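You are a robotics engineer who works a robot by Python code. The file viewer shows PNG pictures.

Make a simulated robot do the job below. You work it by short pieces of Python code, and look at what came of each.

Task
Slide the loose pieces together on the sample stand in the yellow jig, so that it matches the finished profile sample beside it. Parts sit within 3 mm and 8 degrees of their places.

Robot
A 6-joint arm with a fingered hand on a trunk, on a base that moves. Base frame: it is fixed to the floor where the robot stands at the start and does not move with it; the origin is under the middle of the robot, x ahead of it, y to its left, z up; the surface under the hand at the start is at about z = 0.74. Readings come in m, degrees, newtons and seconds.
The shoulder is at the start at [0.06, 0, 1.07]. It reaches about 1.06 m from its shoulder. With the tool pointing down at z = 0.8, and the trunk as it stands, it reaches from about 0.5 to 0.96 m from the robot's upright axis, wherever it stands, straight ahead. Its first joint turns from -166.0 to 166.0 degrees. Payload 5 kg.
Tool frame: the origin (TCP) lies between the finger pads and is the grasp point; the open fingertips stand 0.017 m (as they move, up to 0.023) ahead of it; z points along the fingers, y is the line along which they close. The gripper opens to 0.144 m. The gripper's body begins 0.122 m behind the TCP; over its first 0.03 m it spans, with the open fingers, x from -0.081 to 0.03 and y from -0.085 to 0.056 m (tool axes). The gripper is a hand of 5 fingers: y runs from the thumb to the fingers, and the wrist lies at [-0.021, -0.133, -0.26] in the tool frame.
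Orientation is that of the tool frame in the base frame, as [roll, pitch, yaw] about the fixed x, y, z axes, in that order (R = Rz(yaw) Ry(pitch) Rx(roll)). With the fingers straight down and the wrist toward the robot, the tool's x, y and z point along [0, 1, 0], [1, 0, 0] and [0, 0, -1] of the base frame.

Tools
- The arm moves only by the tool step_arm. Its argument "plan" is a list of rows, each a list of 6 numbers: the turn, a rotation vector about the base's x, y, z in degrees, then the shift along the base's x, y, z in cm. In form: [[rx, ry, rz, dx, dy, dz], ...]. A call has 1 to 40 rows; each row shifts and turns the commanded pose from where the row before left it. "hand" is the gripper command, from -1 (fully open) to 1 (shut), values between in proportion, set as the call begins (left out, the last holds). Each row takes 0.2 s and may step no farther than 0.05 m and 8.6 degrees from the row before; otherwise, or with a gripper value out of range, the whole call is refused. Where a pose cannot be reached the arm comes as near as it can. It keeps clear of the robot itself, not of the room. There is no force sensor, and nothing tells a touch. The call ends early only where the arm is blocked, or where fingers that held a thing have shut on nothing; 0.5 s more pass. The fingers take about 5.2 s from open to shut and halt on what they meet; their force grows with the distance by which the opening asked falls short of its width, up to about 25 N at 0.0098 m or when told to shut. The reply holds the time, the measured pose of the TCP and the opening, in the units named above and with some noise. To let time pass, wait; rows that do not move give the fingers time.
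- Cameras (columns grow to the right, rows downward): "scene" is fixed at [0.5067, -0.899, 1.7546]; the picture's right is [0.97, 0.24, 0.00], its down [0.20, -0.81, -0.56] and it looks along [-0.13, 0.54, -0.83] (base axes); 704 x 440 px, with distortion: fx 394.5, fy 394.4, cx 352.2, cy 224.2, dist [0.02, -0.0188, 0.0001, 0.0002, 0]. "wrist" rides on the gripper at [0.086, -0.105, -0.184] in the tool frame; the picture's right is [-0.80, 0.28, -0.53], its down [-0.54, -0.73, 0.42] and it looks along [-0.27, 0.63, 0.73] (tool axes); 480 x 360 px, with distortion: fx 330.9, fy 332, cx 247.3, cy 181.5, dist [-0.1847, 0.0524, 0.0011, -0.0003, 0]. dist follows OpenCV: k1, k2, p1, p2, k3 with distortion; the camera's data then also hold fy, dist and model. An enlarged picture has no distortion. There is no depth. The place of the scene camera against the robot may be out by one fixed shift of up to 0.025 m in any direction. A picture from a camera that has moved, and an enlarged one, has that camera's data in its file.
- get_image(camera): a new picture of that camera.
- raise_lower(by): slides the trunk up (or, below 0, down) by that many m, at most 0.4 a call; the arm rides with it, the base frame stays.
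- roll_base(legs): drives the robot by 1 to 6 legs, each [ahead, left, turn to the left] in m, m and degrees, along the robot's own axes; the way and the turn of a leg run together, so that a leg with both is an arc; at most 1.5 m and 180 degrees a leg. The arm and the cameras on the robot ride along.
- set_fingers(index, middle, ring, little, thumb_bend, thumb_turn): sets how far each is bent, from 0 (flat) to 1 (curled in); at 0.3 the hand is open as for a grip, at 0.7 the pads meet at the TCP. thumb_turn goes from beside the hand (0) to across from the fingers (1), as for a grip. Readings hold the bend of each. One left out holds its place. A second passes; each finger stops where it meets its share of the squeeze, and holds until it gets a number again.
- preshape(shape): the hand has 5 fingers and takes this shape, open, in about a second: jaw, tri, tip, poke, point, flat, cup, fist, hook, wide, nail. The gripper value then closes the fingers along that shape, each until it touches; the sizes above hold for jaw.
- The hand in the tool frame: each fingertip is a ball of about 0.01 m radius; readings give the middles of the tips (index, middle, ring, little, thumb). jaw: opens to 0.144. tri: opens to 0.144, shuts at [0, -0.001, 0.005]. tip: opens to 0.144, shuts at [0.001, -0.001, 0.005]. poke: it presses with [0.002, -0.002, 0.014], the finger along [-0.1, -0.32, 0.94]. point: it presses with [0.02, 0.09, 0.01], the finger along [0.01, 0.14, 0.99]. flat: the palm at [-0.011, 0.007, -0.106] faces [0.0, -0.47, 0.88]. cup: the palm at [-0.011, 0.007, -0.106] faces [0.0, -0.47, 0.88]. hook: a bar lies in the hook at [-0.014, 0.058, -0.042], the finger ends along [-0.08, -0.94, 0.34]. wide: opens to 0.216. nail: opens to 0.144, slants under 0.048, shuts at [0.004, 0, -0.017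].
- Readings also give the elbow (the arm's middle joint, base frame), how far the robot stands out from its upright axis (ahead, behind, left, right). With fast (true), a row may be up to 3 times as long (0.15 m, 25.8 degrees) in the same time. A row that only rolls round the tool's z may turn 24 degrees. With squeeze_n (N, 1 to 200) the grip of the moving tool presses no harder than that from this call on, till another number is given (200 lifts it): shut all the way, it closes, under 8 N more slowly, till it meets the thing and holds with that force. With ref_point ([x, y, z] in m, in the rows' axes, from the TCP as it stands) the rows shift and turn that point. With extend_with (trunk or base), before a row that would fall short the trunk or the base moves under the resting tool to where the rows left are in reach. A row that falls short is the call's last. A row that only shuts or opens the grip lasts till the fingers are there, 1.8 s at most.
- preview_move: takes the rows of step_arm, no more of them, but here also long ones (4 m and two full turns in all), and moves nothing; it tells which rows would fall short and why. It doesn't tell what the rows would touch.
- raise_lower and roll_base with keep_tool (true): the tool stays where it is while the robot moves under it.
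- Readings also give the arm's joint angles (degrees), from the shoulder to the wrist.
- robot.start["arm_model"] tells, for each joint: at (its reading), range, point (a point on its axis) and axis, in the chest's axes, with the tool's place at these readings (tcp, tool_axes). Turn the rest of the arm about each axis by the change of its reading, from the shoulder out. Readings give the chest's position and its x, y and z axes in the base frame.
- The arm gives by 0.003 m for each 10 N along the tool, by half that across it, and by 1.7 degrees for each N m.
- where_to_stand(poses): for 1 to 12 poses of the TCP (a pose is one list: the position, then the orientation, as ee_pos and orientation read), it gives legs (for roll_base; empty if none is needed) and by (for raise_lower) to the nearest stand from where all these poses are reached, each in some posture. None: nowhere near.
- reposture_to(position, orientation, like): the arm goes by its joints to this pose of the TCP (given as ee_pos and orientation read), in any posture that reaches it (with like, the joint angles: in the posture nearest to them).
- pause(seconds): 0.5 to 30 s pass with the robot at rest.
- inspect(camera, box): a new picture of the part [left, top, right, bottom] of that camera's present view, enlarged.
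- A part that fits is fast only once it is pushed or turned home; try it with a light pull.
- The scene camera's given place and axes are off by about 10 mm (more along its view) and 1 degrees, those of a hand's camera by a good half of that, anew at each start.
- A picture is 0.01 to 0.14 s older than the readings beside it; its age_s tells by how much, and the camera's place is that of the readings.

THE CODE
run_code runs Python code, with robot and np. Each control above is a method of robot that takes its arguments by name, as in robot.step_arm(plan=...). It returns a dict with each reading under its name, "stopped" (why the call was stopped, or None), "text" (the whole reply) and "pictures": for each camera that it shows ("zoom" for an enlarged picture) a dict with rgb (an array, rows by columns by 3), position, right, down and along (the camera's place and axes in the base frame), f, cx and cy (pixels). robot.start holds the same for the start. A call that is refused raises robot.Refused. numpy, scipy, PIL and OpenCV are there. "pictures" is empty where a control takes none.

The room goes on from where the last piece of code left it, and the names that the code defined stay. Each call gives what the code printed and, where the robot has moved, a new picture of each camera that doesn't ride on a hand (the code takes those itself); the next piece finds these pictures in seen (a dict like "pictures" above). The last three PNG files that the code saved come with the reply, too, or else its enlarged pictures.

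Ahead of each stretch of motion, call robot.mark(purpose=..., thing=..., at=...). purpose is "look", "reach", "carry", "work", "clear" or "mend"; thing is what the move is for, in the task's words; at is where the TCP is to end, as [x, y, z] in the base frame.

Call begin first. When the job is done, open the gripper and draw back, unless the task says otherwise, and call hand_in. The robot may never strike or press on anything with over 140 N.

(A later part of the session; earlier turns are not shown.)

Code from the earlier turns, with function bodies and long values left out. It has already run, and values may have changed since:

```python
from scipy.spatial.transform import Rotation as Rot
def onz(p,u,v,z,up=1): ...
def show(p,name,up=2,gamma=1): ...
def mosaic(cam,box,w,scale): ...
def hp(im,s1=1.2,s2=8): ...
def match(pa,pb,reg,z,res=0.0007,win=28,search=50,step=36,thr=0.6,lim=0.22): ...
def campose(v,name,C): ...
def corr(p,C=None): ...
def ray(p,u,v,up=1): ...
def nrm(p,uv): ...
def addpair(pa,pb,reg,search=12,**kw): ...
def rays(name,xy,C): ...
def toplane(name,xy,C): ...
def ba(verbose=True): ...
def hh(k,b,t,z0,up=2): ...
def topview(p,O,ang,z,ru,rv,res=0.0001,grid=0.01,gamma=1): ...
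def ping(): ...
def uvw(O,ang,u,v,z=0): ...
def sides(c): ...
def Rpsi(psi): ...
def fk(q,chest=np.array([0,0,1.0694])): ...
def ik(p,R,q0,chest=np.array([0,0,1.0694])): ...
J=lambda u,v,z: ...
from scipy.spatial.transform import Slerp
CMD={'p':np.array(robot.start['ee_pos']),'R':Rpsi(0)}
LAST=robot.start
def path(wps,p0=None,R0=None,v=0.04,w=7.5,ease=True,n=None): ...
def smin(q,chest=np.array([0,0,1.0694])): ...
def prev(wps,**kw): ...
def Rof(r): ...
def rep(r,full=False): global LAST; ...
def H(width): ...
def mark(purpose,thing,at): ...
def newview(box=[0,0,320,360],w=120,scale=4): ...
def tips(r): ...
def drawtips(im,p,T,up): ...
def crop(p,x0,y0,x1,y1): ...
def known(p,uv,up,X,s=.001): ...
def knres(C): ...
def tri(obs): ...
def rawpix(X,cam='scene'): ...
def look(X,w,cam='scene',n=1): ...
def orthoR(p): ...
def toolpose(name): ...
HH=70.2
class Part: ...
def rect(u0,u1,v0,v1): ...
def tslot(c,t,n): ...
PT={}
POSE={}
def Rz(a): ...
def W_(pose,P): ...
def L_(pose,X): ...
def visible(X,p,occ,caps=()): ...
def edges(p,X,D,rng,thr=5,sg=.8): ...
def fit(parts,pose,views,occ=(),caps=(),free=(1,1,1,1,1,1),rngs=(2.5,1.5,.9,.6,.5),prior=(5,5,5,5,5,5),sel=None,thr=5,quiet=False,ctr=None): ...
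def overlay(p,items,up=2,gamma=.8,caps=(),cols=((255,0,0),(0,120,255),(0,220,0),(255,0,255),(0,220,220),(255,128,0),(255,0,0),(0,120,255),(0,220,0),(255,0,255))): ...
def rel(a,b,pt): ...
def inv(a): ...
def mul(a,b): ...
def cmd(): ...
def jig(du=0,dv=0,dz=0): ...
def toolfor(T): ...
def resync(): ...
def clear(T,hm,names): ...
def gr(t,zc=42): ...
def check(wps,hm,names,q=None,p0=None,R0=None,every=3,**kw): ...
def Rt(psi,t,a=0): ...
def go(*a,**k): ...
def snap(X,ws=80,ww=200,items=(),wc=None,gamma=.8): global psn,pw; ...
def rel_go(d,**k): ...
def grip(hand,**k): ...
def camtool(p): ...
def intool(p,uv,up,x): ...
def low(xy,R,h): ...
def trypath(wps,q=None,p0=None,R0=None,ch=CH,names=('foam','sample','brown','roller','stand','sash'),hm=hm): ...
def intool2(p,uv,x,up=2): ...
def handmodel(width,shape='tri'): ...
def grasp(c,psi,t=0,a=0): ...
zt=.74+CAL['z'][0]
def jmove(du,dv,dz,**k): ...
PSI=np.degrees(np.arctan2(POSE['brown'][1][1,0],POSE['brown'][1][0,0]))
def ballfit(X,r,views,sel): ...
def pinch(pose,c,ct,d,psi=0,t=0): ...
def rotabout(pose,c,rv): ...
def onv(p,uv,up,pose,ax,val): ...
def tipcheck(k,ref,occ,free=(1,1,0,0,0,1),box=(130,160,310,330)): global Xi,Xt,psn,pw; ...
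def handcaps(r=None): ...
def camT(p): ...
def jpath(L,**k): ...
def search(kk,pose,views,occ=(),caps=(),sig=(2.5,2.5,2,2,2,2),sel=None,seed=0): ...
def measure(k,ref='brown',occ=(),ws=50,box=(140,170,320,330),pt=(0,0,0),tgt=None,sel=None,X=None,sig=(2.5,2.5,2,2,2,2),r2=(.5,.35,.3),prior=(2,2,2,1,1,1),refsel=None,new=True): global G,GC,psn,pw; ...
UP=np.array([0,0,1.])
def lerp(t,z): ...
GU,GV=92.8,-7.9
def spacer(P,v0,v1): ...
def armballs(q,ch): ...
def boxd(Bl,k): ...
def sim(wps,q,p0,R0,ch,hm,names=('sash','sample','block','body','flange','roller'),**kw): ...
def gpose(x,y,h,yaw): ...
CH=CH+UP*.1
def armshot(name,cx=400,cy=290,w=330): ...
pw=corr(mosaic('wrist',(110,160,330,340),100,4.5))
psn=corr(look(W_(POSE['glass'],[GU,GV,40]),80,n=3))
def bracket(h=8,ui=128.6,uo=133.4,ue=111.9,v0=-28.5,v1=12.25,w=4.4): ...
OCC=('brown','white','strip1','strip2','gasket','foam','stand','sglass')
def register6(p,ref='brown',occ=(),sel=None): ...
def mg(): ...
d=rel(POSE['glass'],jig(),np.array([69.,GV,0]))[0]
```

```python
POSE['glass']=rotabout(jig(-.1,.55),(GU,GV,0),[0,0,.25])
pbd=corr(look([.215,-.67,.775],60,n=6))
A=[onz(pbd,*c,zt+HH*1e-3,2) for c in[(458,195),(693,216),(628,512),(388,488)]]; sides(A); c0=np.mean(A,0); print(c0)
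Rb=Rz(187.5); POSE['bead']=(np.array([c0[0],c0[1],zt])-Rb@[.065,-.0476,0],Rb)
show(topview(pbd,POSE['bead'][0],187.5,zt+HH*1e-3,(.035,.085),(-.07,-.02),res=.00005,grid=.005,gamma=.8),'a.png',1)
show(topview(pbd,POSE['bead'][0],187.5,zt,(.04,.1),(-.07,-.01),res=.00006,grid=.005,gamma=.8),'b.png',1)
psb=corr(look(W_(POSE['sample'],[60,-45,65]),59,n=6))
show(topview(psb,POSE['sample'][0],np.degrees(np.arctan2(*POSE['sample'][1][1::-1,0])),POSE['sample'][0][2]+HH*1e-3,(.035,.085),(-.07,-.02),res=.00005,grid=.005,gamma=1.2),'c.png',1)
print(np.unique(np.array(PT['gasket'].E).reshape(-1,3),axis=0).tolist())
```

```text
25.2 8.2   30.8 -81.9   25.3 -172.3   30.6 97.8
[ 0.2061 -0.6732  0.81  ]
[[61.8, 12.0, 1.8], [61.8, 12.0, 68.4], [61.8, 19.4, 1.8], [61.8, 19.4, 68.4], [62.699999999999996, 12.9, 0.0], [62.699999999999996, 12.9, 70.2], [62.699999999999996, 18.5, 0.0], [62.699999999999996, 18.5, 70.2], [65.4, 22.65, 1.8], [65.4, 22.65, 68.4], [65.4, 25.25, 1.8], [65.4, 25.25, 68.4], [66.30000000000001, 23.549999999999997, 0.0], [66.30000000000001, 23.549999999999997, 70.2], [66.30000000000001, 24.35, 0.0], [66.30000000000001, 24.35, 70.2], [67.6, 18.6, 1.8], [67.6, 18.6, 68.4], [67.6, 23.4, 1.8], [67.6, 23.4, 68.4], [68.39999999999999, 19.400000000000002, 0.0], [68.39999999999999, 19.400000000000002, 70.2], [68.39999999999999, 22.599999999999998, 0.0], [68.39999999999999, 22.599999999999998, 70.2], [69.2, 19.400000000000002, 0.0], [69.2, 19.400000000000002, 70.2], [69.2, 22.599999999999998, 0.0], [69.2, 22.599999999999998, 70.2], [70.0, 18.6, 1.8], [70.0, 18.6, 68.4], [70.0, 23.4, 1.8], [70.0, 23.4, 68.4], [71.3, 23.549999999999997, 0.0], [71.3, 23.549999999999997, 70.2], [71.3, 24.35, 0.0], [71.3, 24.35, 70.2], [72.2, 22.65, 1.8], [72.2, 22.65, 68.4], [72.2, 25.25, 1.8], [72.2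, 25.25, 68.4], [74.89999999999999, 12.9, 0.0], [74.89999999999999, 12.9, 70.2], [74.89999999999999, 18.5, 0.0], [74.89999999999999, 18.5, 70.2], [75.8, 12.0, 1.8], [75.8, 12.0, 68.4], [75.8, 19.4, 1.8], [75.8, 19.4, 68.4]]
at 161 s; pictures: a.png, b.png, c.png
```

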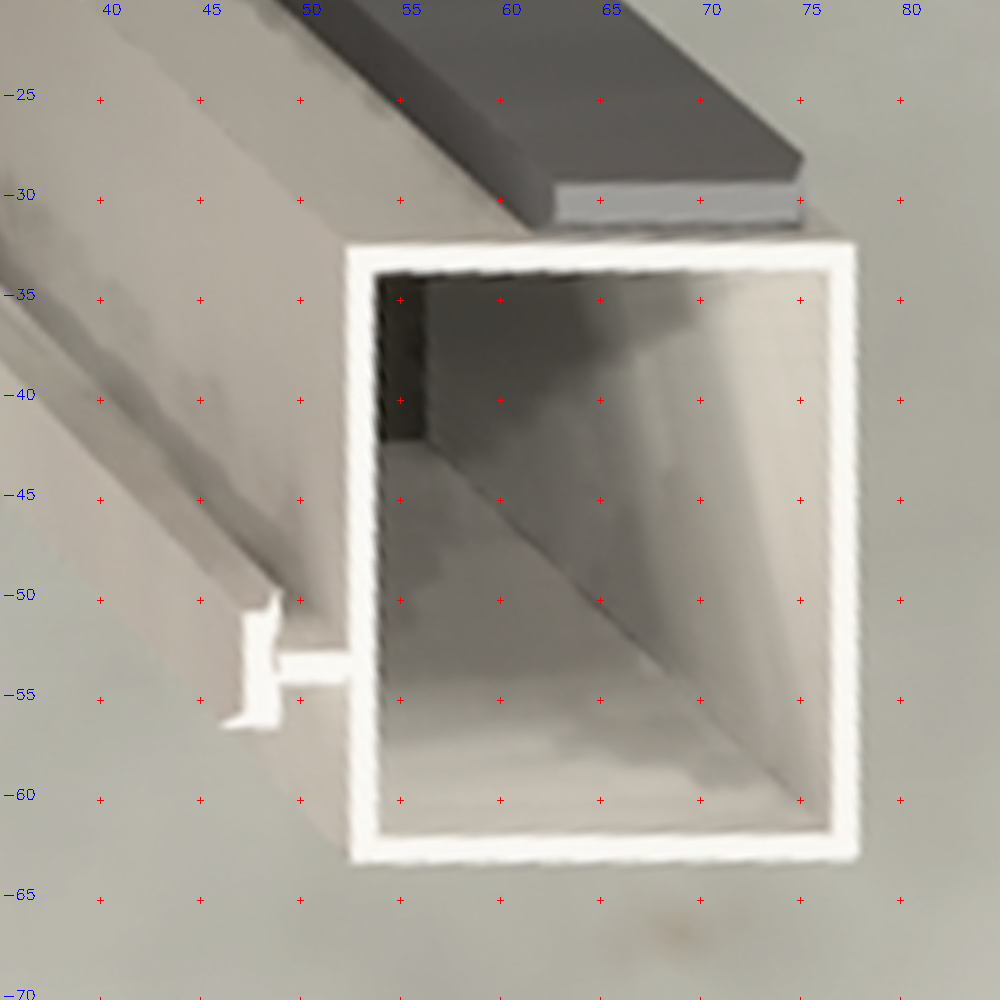

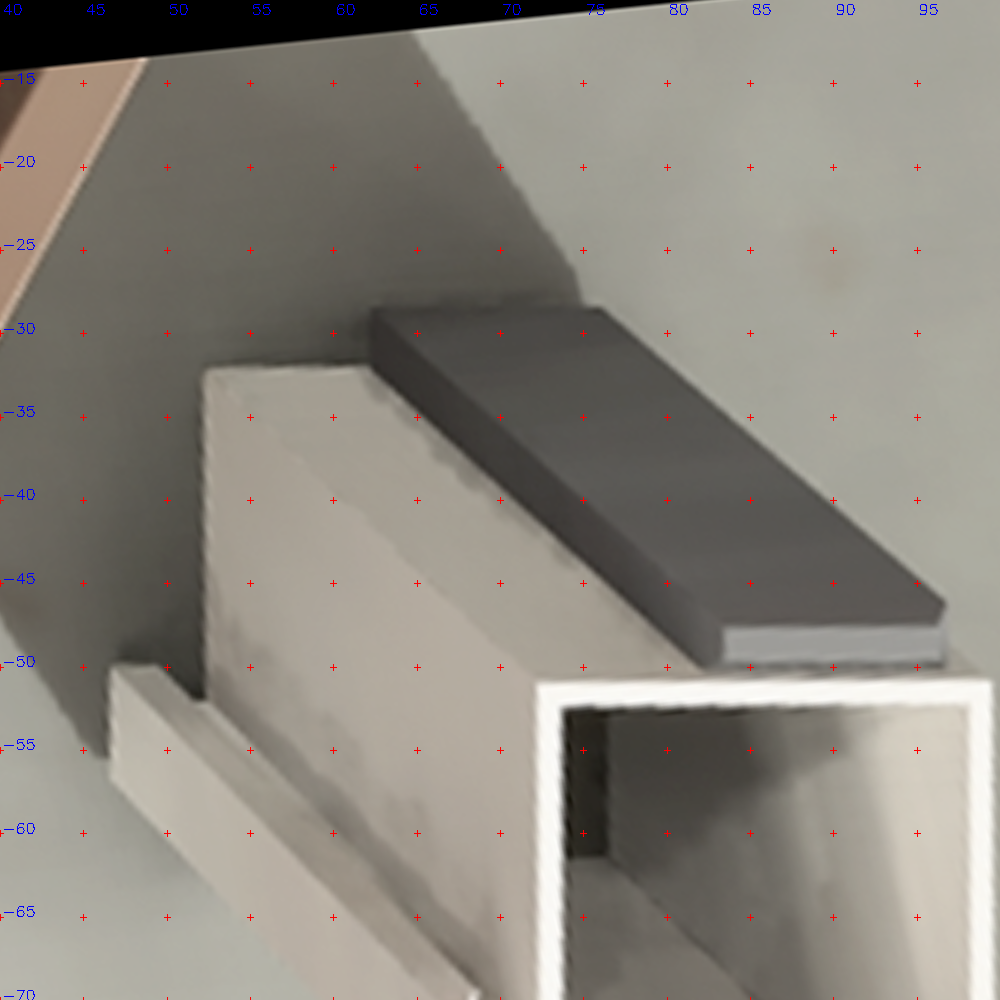

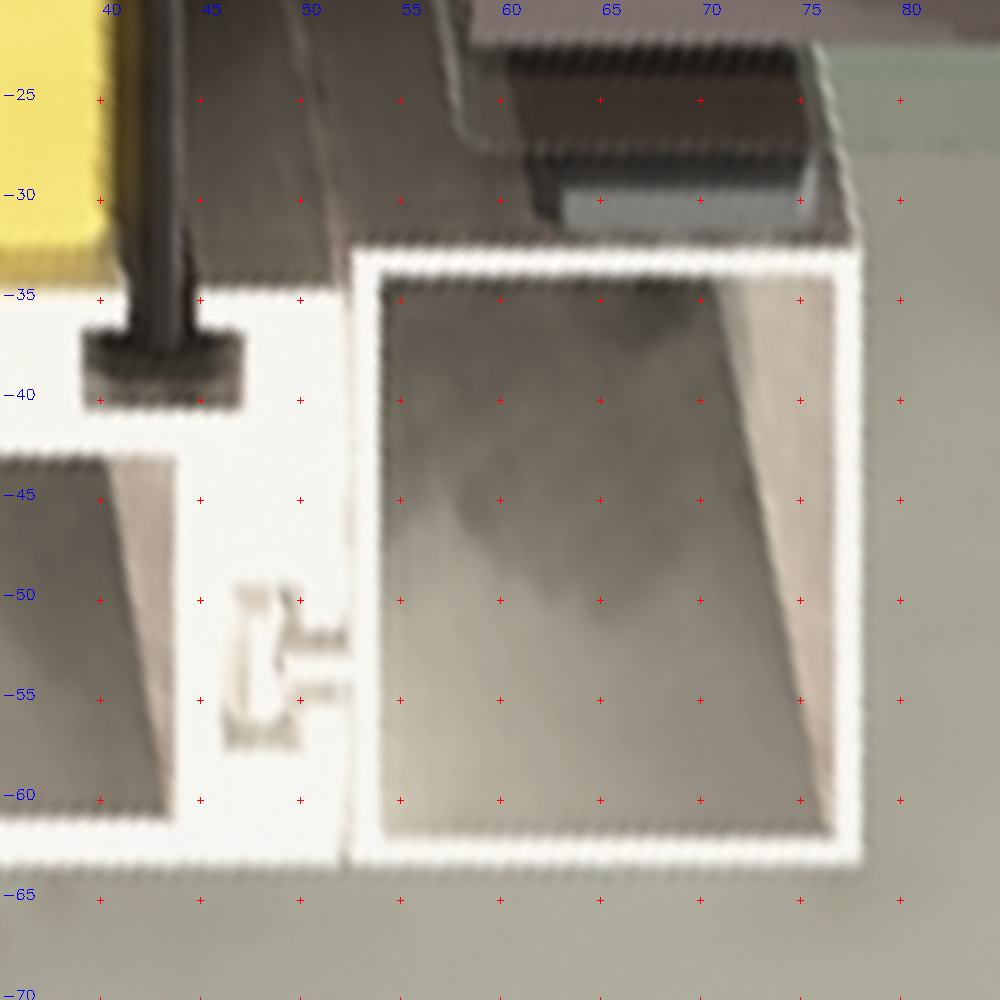

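```python
VF=-53.15
PT['bead']=Part().prism(rect(52.3,77.6,-62.9,-32.15),[rect(53.7,76.2,-61.5,-33.55)]).cbox(61.8,75.8,-32.15,-28.15,i=.9,c=1.8).cbox(46.35,48.95,VF-3.4,VF+3.4,i=.8,c=1.8).cbox(48.15,53.1,VF-1.2,VF+1.2,i=.8,c=1.8)
POSE['bead']=fit('bead',POSE['bead'],[pbd],free=(1,1,0,0,0,1),rngs=(1,.6,.4)); show(overlay(pbd,['bead'],2,.8),'a.png',1); ping()
cB=[67.5,-45.5,HH-18]; htip=handmodel(.056,'tip'); htc=handmodel(.032,'tip')
PT['tray']=Part().cbox(-75,75,-75,75,0,35); POSE['tray']=(np.array([.34,-.30,zt]),np.eye(3))
P1=CMD['p']+POSE['brown'][1]@[.012,0,.072]
q1=sim([(P1,None)],LAST['joint angles'],CMD['p'],CMD['R'],CH,handmodel(.056,'tri'),v=.015); prev([(P1,None)])
for t,dl in ((0,.10),(0,.14),(-8,.14)):
    gB=pinch(POSE['bead'],cB,(.4,-1,5.0),(.5,52,1.5),90,t); sl=Slerp([0,1],Rot.from_matrix([CMD['R'],gB[1]]))
    hi=gB[0]+UP*(.05+dl)
    wpB=[([.50,-.10,.95],sl(.45).as_matrix()),([.29,-.45,1.0],sl(.95).as_matrix()),(hi,gB[1])]
    q=sim(wpB,q1,P1,CMD['R'],CH,handmodel(.1,'tip'),names=('sash','sample','body','glass'))
    ch=CH-UP*dl
    q=sim([gB],q,gB[0]+UP*.05,gB[1],ch,htip,v=.015)
    Gb=mul(inv(gB),POSE['bead'])
    def bpose(x,y,h,yaw): R=Rz(yaw); return (np.array([x,y,zt+h])-R@[.065,-.0476,0],R)
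    LB=[mul(a,inv(Gb)) for a in(bpose(.225,-.57,.05,197),bpose(.32,-.38,.065,232),bpose(.47,-.10,.092,305),jig(3,-12,HH+11),jig(.3,0,HH+7))]
    q=sim(LB,q,gB[0]+UP*.015,gB[1],ch,htc,names=('sash','sample','body','glass'),v=.024,w=5.5)
    q=sim([(LB[-1][0]-UP*.043,None)],q,*LB[-1],ch,htc,names=('sash','sample','body','glass'))
```

```text
fit [ 0.1  -0.05  0.11] sd [0.04 0.04 0.13] n [598] med 0.086
6 rows [-12.  57.   0.  55. -81. 155.  46.] smin 0.11 dq 4 q6 139 155 {'table': 36.5, 'sample': 46.8, 'body': 21.0, 'flange': 7.2}
every row is in reach
fingertips at the last pose, as now bent (base frame): [[0.574, 0.04, 0.857], [0.555, 0.048, 0.872], [0.602, 0.081, 0.954], [0.594, 0.085, 0.971], [0.595, 0.116, 0.866]]
22 rows [ 79.  22.   0.  96. -13.  27.   2.] smin 0.11 dq 10 q6 27 155 {}
4 rows [ 79.  26.   0.  98. -13.  20.   6.] smin 0.15 dq 2 q6 20 27 {'table': 40.1}
35 rows [  10.    5.    0.  114.   24.   72. -121.] smin 0.15 dq 9 q6 22 74 {'glass': 49.3}
2 rows [  10.    8.    0.  117.   28.   67. -124.] smin 0.42 dq 3 q6 67 72 {'body': 12.6, 'glass': 6.3}
22 rows [ 79.  20.   0.  93. -14.  33.  -1.] smin 0.11 dq 10 q6 32 155 {}
4 rows [ 79.  23.   0.  96. -13.  26.   3.] smin 0.19 dq 2 q6 26 33 {'table': 40.1}
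35 rows [  10.    2.    0.  110.   20.   77. -118.] smin 0.19 dq 8 q6 27 79 {'glass': 49.3}
2 rows [  10.    5.    0.  114.   24.   72. -121.] smin 0.43 dq 3 q6 72 77 {'body': 12.6, 'glass': 6.3}
22 rows [ 83.  20.   0.  94.   5.  32. -15.] smin 0.11 dq 12 q6 28 155 {}
4 rows [ 83.  23.   0.  97.  10.  25. -17.] smin 0.18 dq 2 q6 25 32 {'table': 40.1}
35 rows [  11.    8.    0.  104.   17.   86. -117.] smin 0.19 dq 6 q6 27 87 {'glass': 49.2}
2 rows [  11.   11.    0.  108.   20.   81. -119.] smin 0.42 dq 3 q6 81 86 {'body': 12.6, 'glass': 6.2}
at 161 s; pictures: scene, a.png
```

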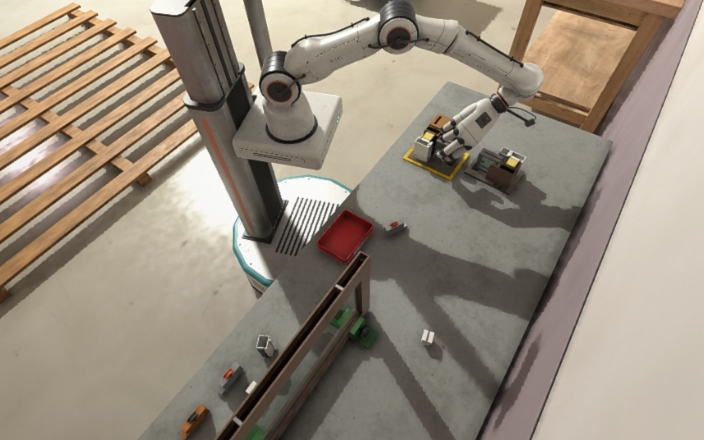

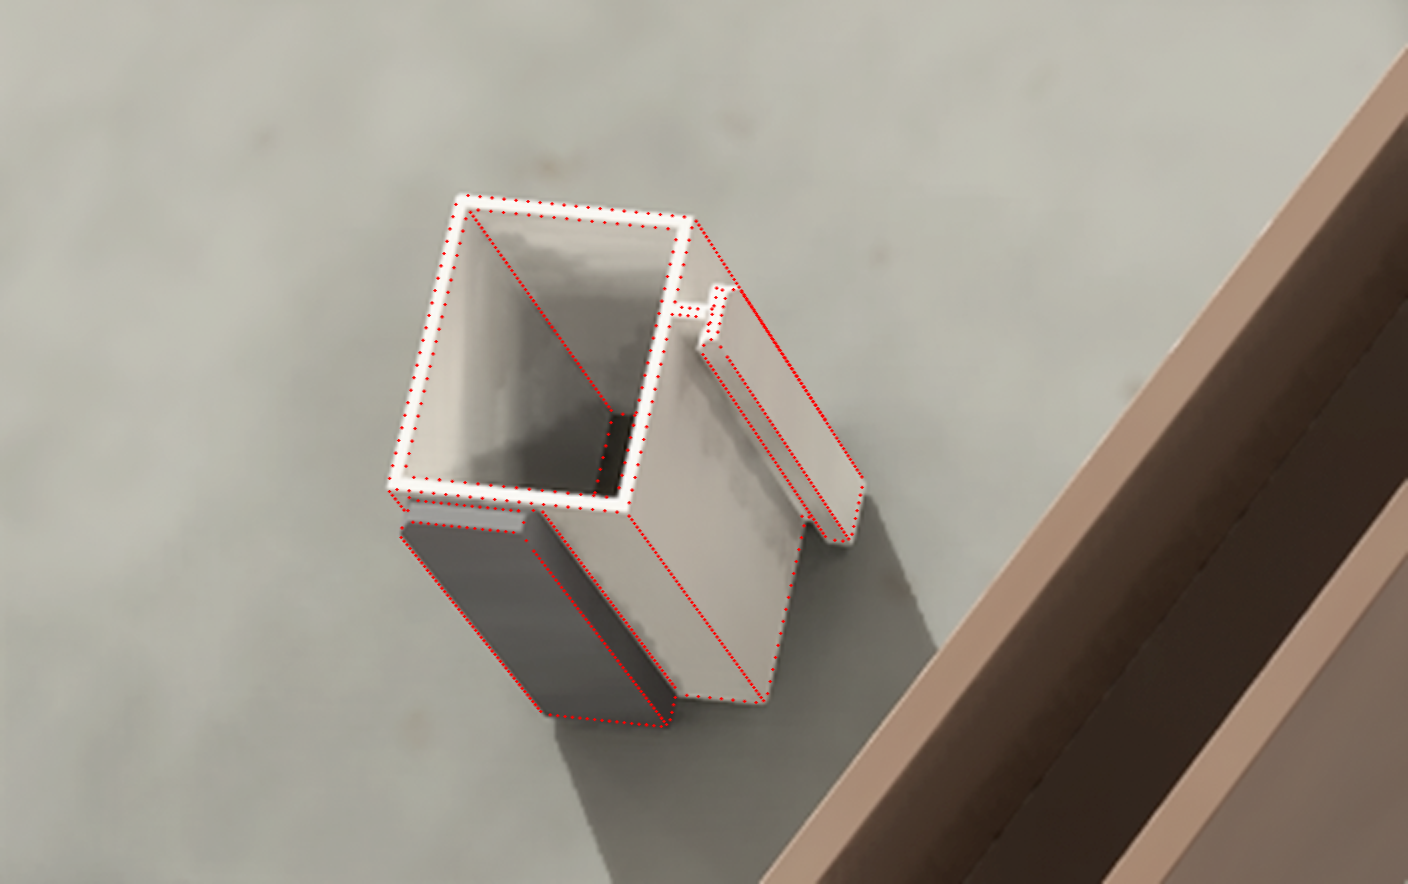

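```python
R1=CMD['R']@Rot.from_euler('y',12,degrees=True).as_matrix()
P1=CMD['p']+POSE['brown'][1]@[.008,0,.075]
wp=[(CMD['p']+POSE['brown'][1]@[.005,0,.025],None),(P1,R1)]
q1=sim(wp,LAST['joint angles'],CMD['p'],CMD['R'],CH,handmodel(.056,'tri'),v=.015,names=('body','flange','pane','sample') if POSE.update(pane=POSE['glass']) is None else ())
assert q1[5]<145
r=go(wp,v=.015)
dl=.12; gB=pinch(POSE['bead'],cB,(.4,-1,5.0),(.5,52,1.5),90,0); sl=Slerp([0,1],Rot.from_matrix([CMD['R'],gB[1]]))
mark('reach','glazing bead',gB[0])
r=rep(robot.preshape(shape='tip')); print(r['fingertips'])
wpB=[([.50,-.10,.935],sl(.45).as_matrix()),([.29,-.45,.98],sl(.95).as_matrix()),(gB[0]+UP*(.05+dl),gB[1])]
q=sim(wpB,LAST['joint angles'],CMD['p'],CMD['R'],CH,handmodel(.12,'tip'),names=('sash','sample','body','glass'),v=.035); prev(wpB)
```

```text
6 rows [-15.  47.   0.  69. -64. 130.  74.] smin 0.16 dq 6 q6 130 143 {'table': 36.5, 'body': 21.0, 'flange': 7.2, 'pane': 5.1, 'sample': 46.8}
t 163.0 pos [0.5795, 0.0809, 0.8724] err mm [ 0.6  1.8 -0.7] deg [0.21 0.25 0.23] grip 0.0556 stopped None
t 163.9 pos [0.5794, 0.0809, 0.8723] err mm [ 0.5  1.8 -0.8] deg [0.25 0.34 0.23] grip 0.1298 stopped None
[[0.0007, 0.0809, 0.0045], [-0.0125, -0.0045, -0.0637], [-0.035, -0.0096, -0.0784], [-0.0505, -0.0106, -0.0886], [0.0002, -0.0809, 0.0028]]
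25 rows [ 79.  21.   0.  95. -13.  30.   1.] smin 0.19 dq 7 q6 28 130 {}
every row is in reach
fingertips at the last pose, as now bent (base frame): [[0.213, -0.757, 0.965], [0.189, -0.671, 1.033], [0.166, -0.668, 1.044], [0.15, -0.669, 1.054], [0.192, -0.594, 0.961]]
at 164 s; pictures: scene
```

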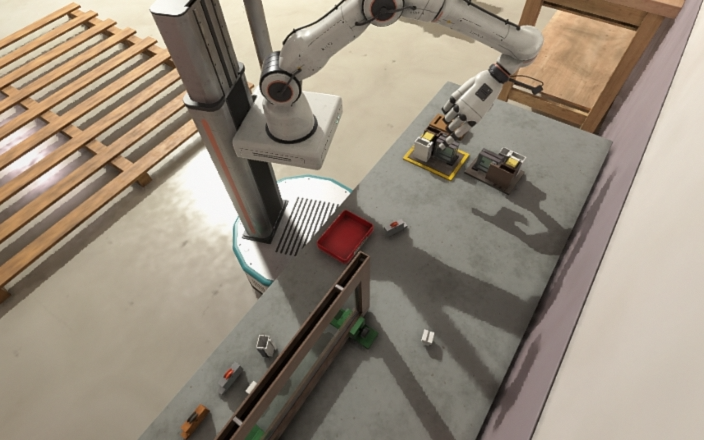

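```python
r=go(wpB,hand=H(.056),v=.035,squeeze_n=6); print(r['fingertips'],r['joint angles'])
snap(W_(POSE['bead'],[65,-47,50]),90,160,['bead'])
armshot('c.png',290,290,420)
print(L_(POSE['bead'],tips(LAST)[[0,4]]).round(1))
print([clear((CMD['p']-UP*d,CMD['R']),htip,('sash','bead')) for d in(0,.06,.12,.17)])
```

```text
t 172.0 pos [0.2019, -0.6797, 0.9675] err mm [-1.6 -3.3  0.5] deg [-0.05  0.    0.24] grip 0.0566 stopped None
[[0.001, 0.0381, 0.0063], [-0.0127, -0.0055, -0.0666], [-0.0361, -0.0103, -0.0789], [-0.0523, -0.0116, -0.0871], [-0.0006, -0.039, 0.0042]] [79.3, 21.1, 0.0, 94.5, -12.5, 29.8, -0.6]
[[ 69.1  -3.4 222.6]
 [ 70.3 -80.5 222.4]]
[{'table': 210.1, 'sash': 90.5, 'bead': 141.3}, {'table': 150.1, 'sash': 90.5, 'bead': 82.2}, {'table': 90.1, 'sash': 80.6, 'bead': 26.0}, {'table': 40.1, 'sash': 80.5, 'bead': 8.6}]
at 172 s; pictures: scene, a.png, b.png, c.png
```

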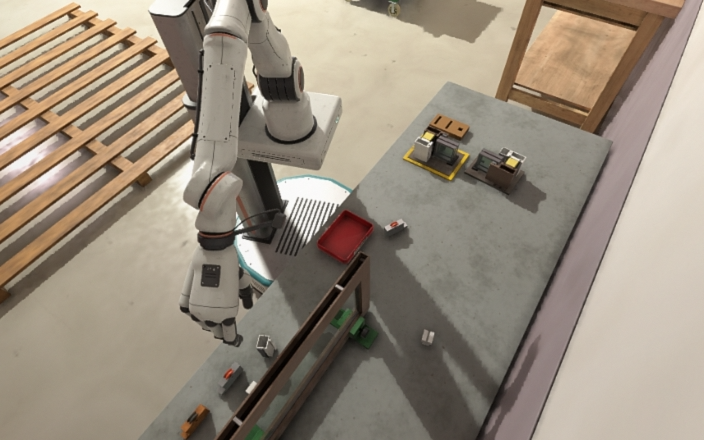

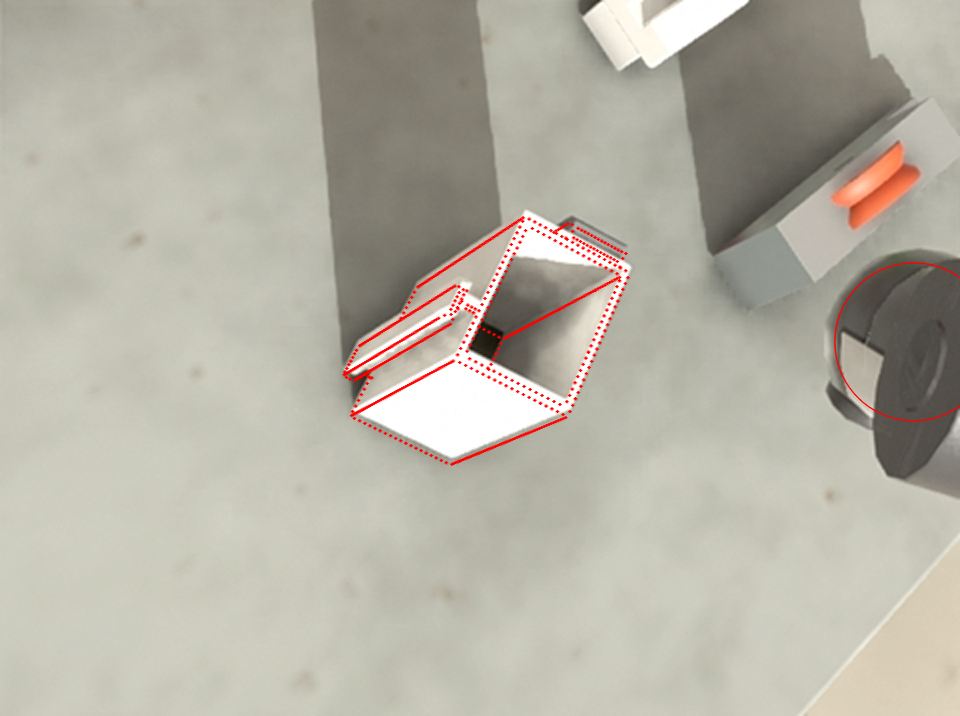

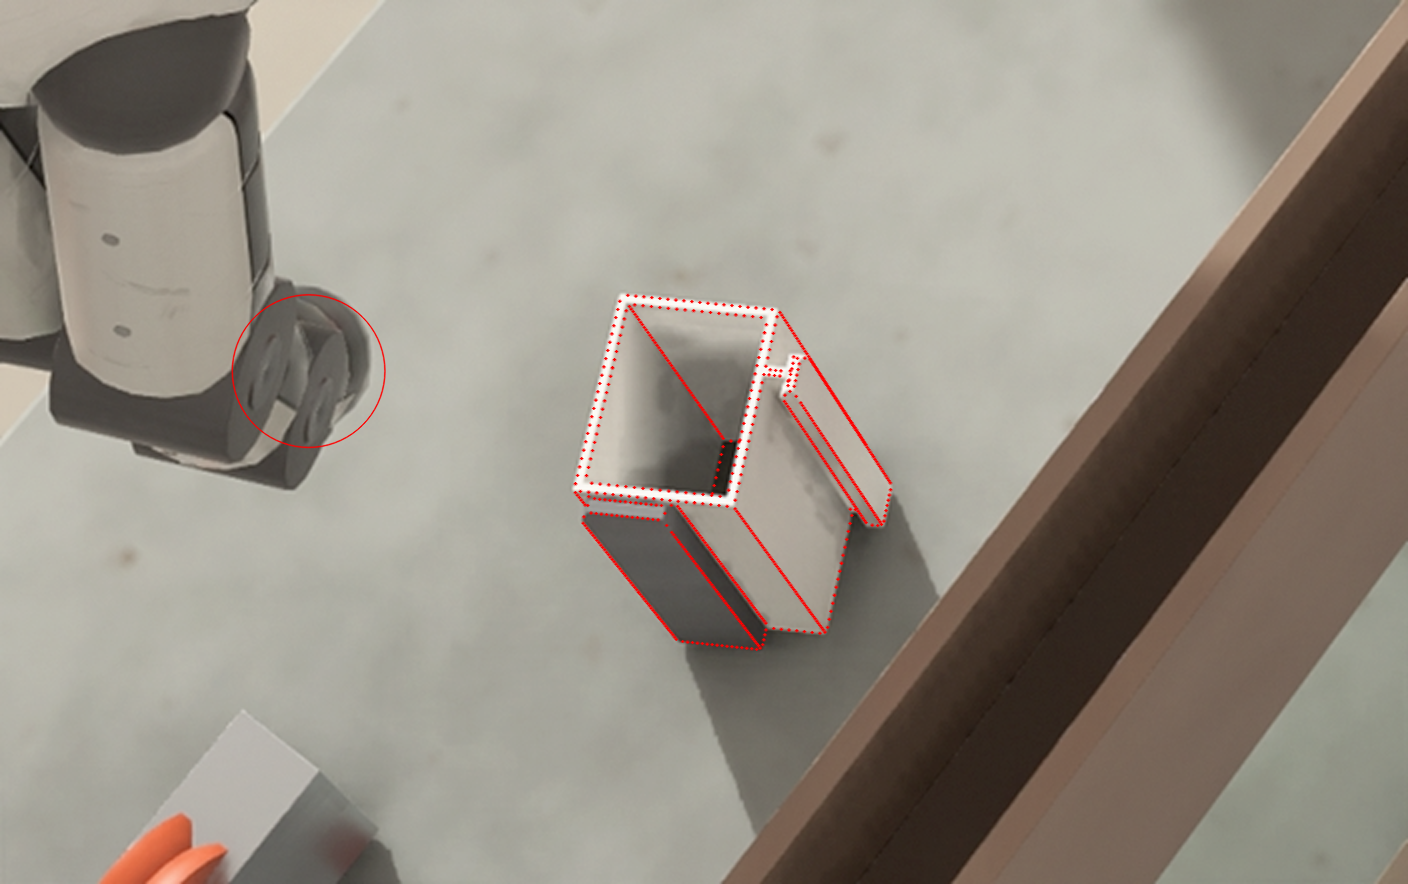

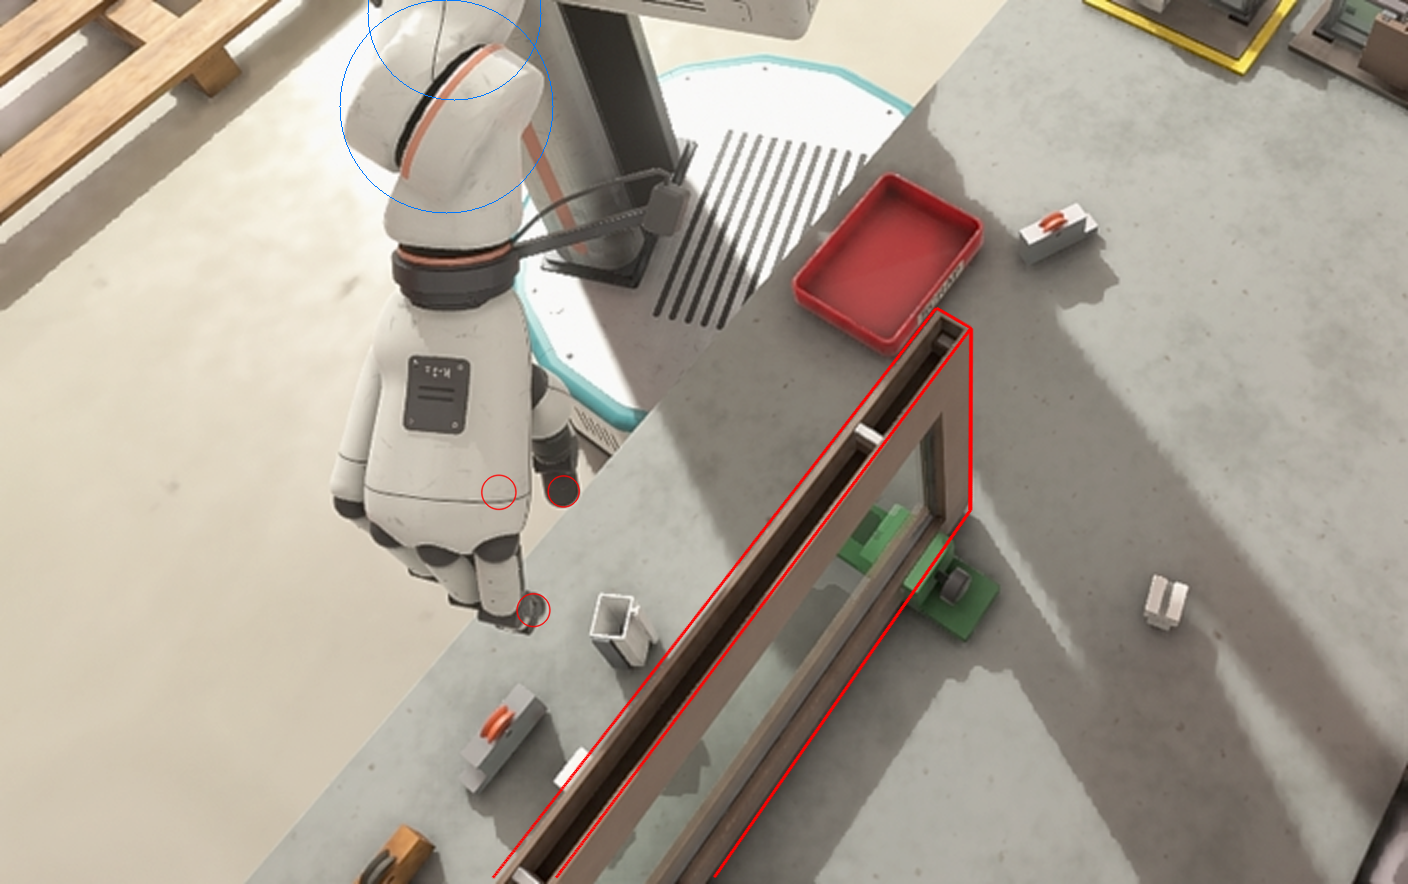

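```python
CMD['p']=CMD['p']-UP*dl; CH=CH-UP*dl
r=rep(robot.raise_lower(by=-dl)); print(r['chest position'],r['fingertips'])
def beadcheck():
    global pw,psn,Bw
    pw=corr(mosaic('wrist',(120,160,310,340),100,4.5)); psn=corr(look(W_(POSE['bead'],[65,-47,55]),75,n=2)); caps=handcaps()
    Bw=search('bead',POSE['bead'],[pw],(),caps,(2,2,1.,1e-3,1e-3,1.)); Bw=fit('bead',Bw,[pw],(),caps,free=(1,1,1,0,0,1),rngs=(1,.6,.4),thr=3,prior=(1,1,.7,1,1,1))
    print('by wrist',L_(Bw,tips(LAST)[[0,4]]).round(1).tolist(),'by scene+readings',L_(POSE['bead'],tips(LAST)[[0,4]]).round(1).tolist())
    im=overlay(pw,[('bead',Bw)],1.2,1,caps); drawtips(im,pw,tips(LAST)[[0,4]],1.2); show(im,'a.png',1)
    im=overlay(psn,['bead'],2,.8,caps); drawtips(im,psn,tips(LAST)[[0,4]],2); show(im,'b.png',1)
beadcheck()
pj=corr(look(W_(jig(),[60,-17,50]),70,n=5))
ALL=['brown','white','strip1','strip2','gasket','foam','glass']
for k in ALL:
    T=fit(k.rstrip('12'),POSE[k],[pj],[o for o in ALL if o!=k],free=(1,1,0,0,0,1),rngs=(.8,.5,.35),quiet=True); print(k,rel(T,jig(33.9) if k=='strip2' else jig(),PT[k.rstrip('12')].samples()[0].mean(0)))
show(topview(pj,POSE['brown'][0],PSI,POSE['brown'][0][2]+HH*1e-3,(-.01,.135),(-.07,.04),gamma=.7),'c.png',1)
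```

```text
t 174.0 pos [0.2002, -0.6804, 0.8479] err mm [-3.3 -4.   0.9] deg [-0.26  0.08  0.35] grip 0.0566 stopped None
[-0.0003, -0.0018, 0.9289] [[0.001, 0.0381, 0.0063], [-0.0127, -0.0055, -0.0666], [-0.0361, -0.0103, -0.0789], [-0.0523, -0.0116, -0.0871], [-0.0006, -0.039, 0.0042]]
search [-0.52  2.   -1.27 -0.    0.   -0.16] 0.697
fit [-0.08 -0.16  0.36  0.21] sd [0.13 0.18 0.34 0.11] n [571] med 0.071
by wrist [[71.5, -4.7, 104.0], [72.7, -81.9, 103.6]] by scene+readings [[70.9, -2.9, 103.1], [72.2, -80.0, 102.7]]
brown (array([ 0.16, -0.05,  0.  ]), array([0.  , 0.  , 0.08]))
white (array([-0.1 , -0.15, -0.  ]), array([0.  , 0.  , 0.34]))
strip1 (array([-0.65, -0.23, -0.  ]), array([0.  , 0.  , 0.44]))
strip2 (array([-0.39, -0.08, -0.  ]), array([ 0.  ,  0.  , -0.52]))
gasket (array([ 0.15,  0.27, -0.  ]), array([ 0.  ,  0.  , -0.04]))
foam (array([-0.39,  0.41,  0.  ]), array([0.  , 0.  , 0.41]))
glass (array([-0.09,  0.48, -0.  ]), array([ 0. ,  0. , -0.2]))
at 174 s; pictures: scene, a.png, b.png, c.png
```

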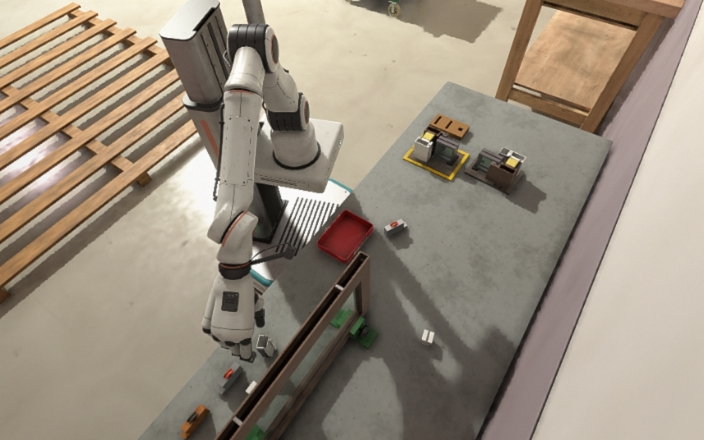

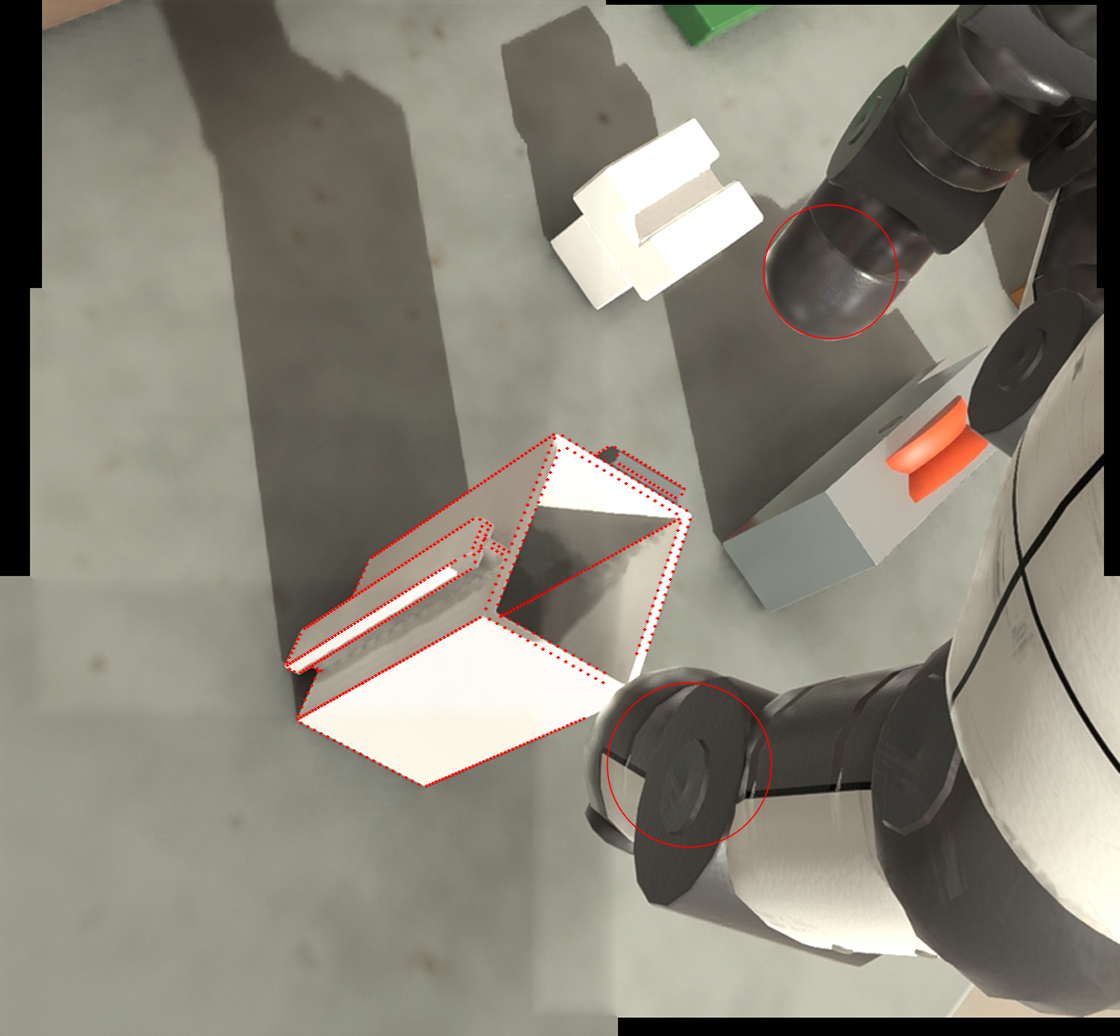

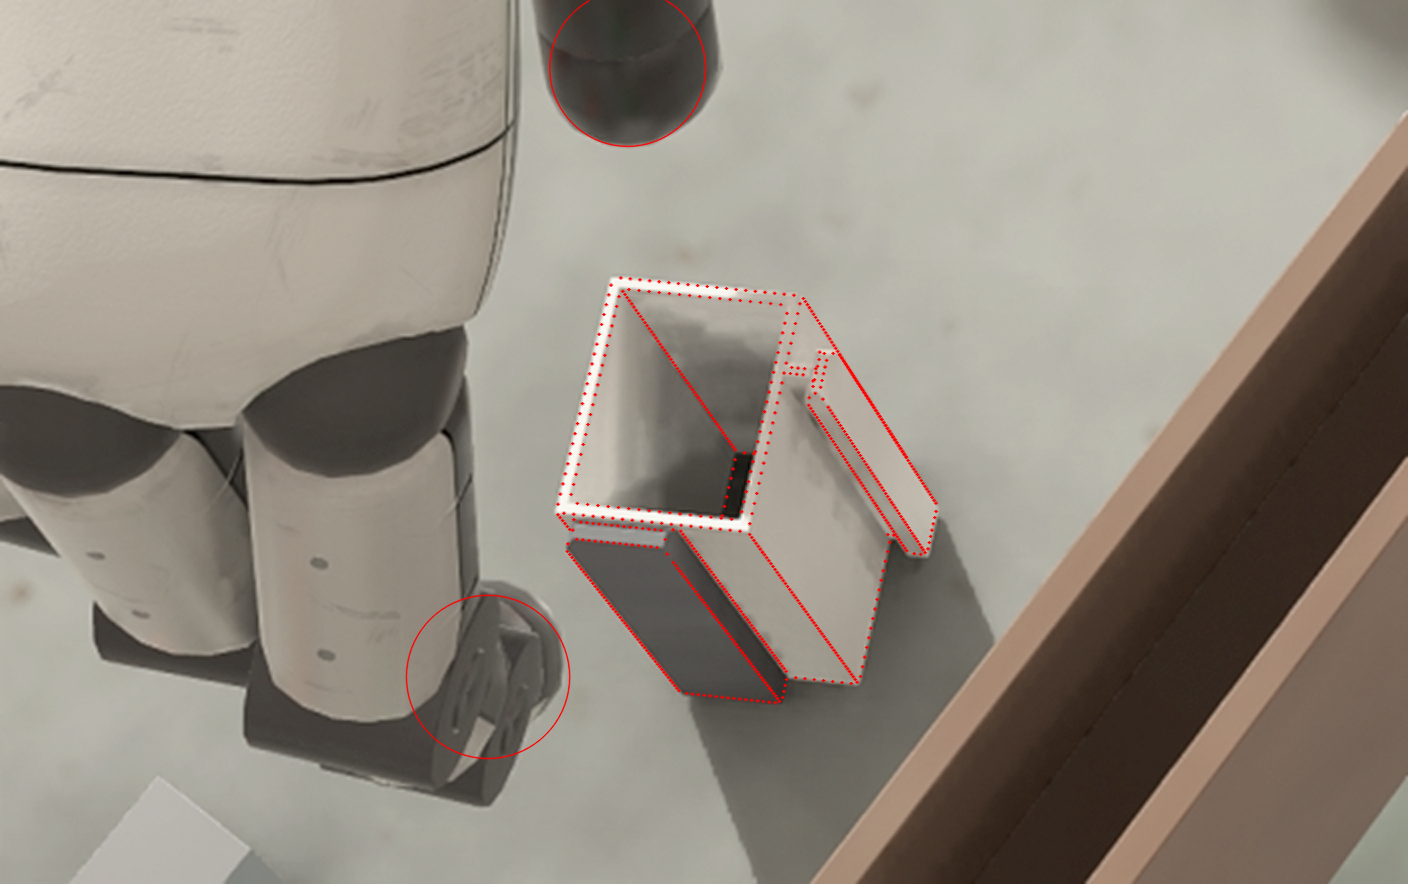

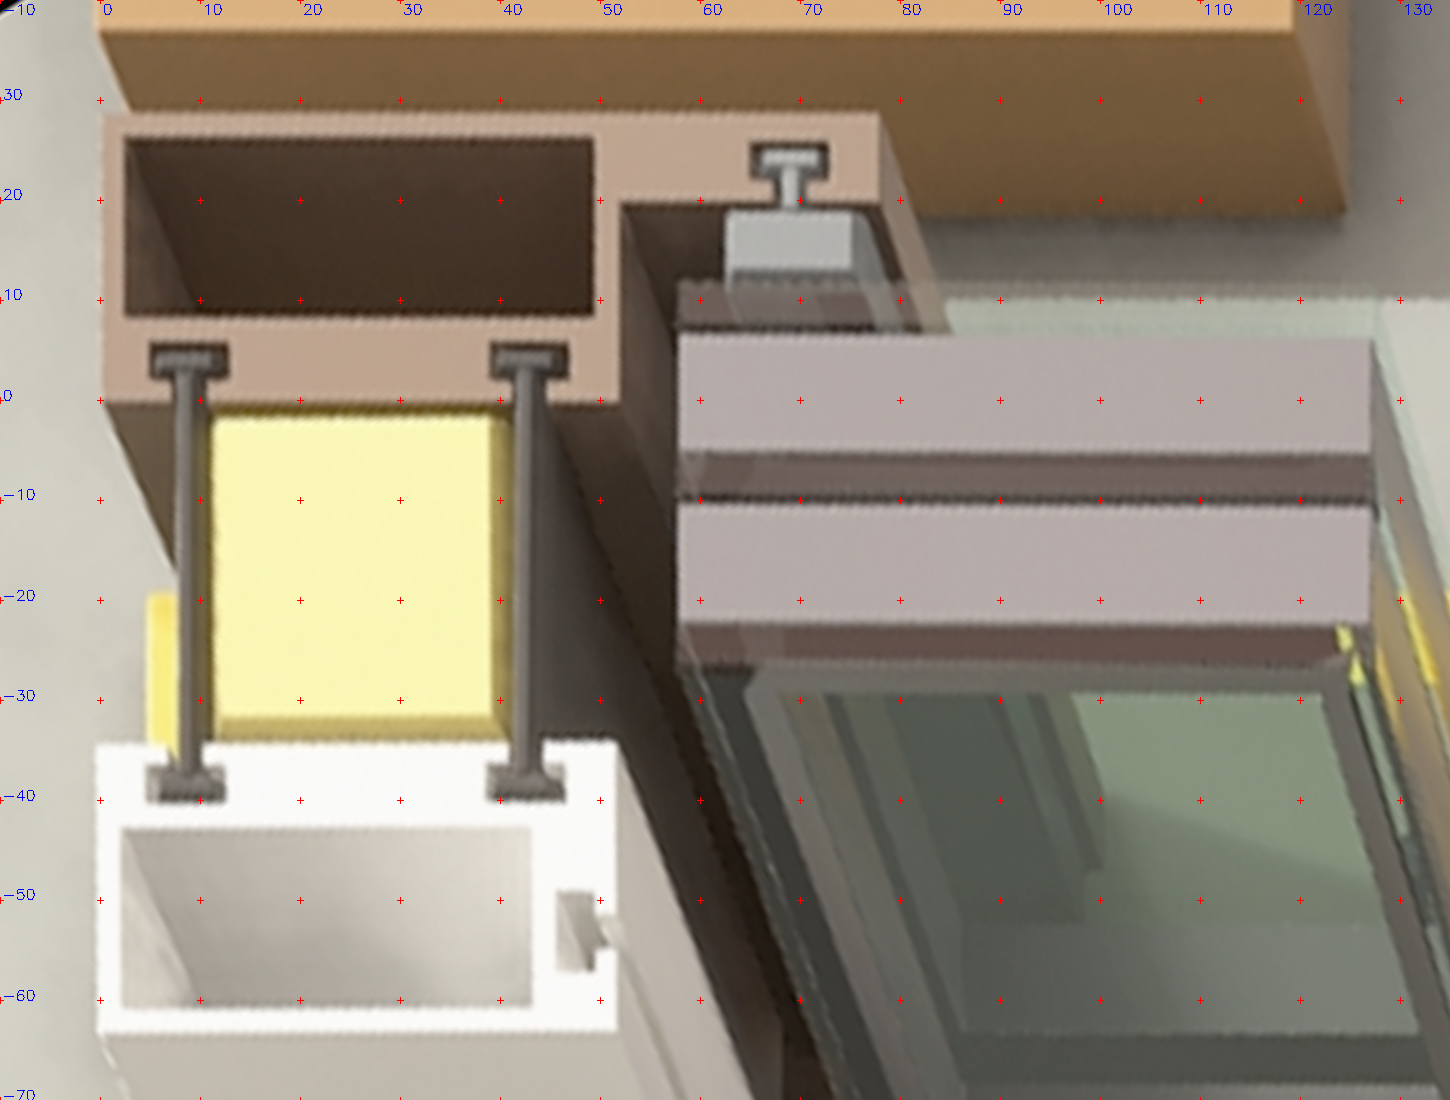

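```python
Rb=POSE['bead'][1]; R2=Rz(-1)@CMD['R']
r=go([(CMD['p']+Rb@[-.0028,-.0009,-.02],R2),(CMD['p']+Rb@[-.0032,-.001,-.0512],None)],v=.012); print(r['fingertips'])
beadcheck()
```

```text
t 176.0 pos [0.205, -0.6771, 0.7948] err mm [-1.6 -2.1 -1. ] deg [-0.15 -0.01  0.44] grip 0.0566 stopped None
[[0.001, 0.0381, 0.0063], [-0.0127, -0.0055, -0.0666], [-0.0361, -0.0103, -0.0789], [-0.0523, -0.0116, -0.0871], [-0.0006, -0.039, 0.0042]]
search [-0.55  1.82  0.7   0.   -0.    0.15] 0.572
fit [ 0.03  0.04 -0.19 -0.03] sd [0.15 0.18 0.27 0.12] n [558] med 0.08
by wrist [[66.9, -7.4, 49.4], [66.8, -84.5, 49.1]] by scene+readings [[66.3, -5.5, 49.9], [66.4, -82.7, 49.6]]
at 176 s; pictures: scene, a.png, b.png
```

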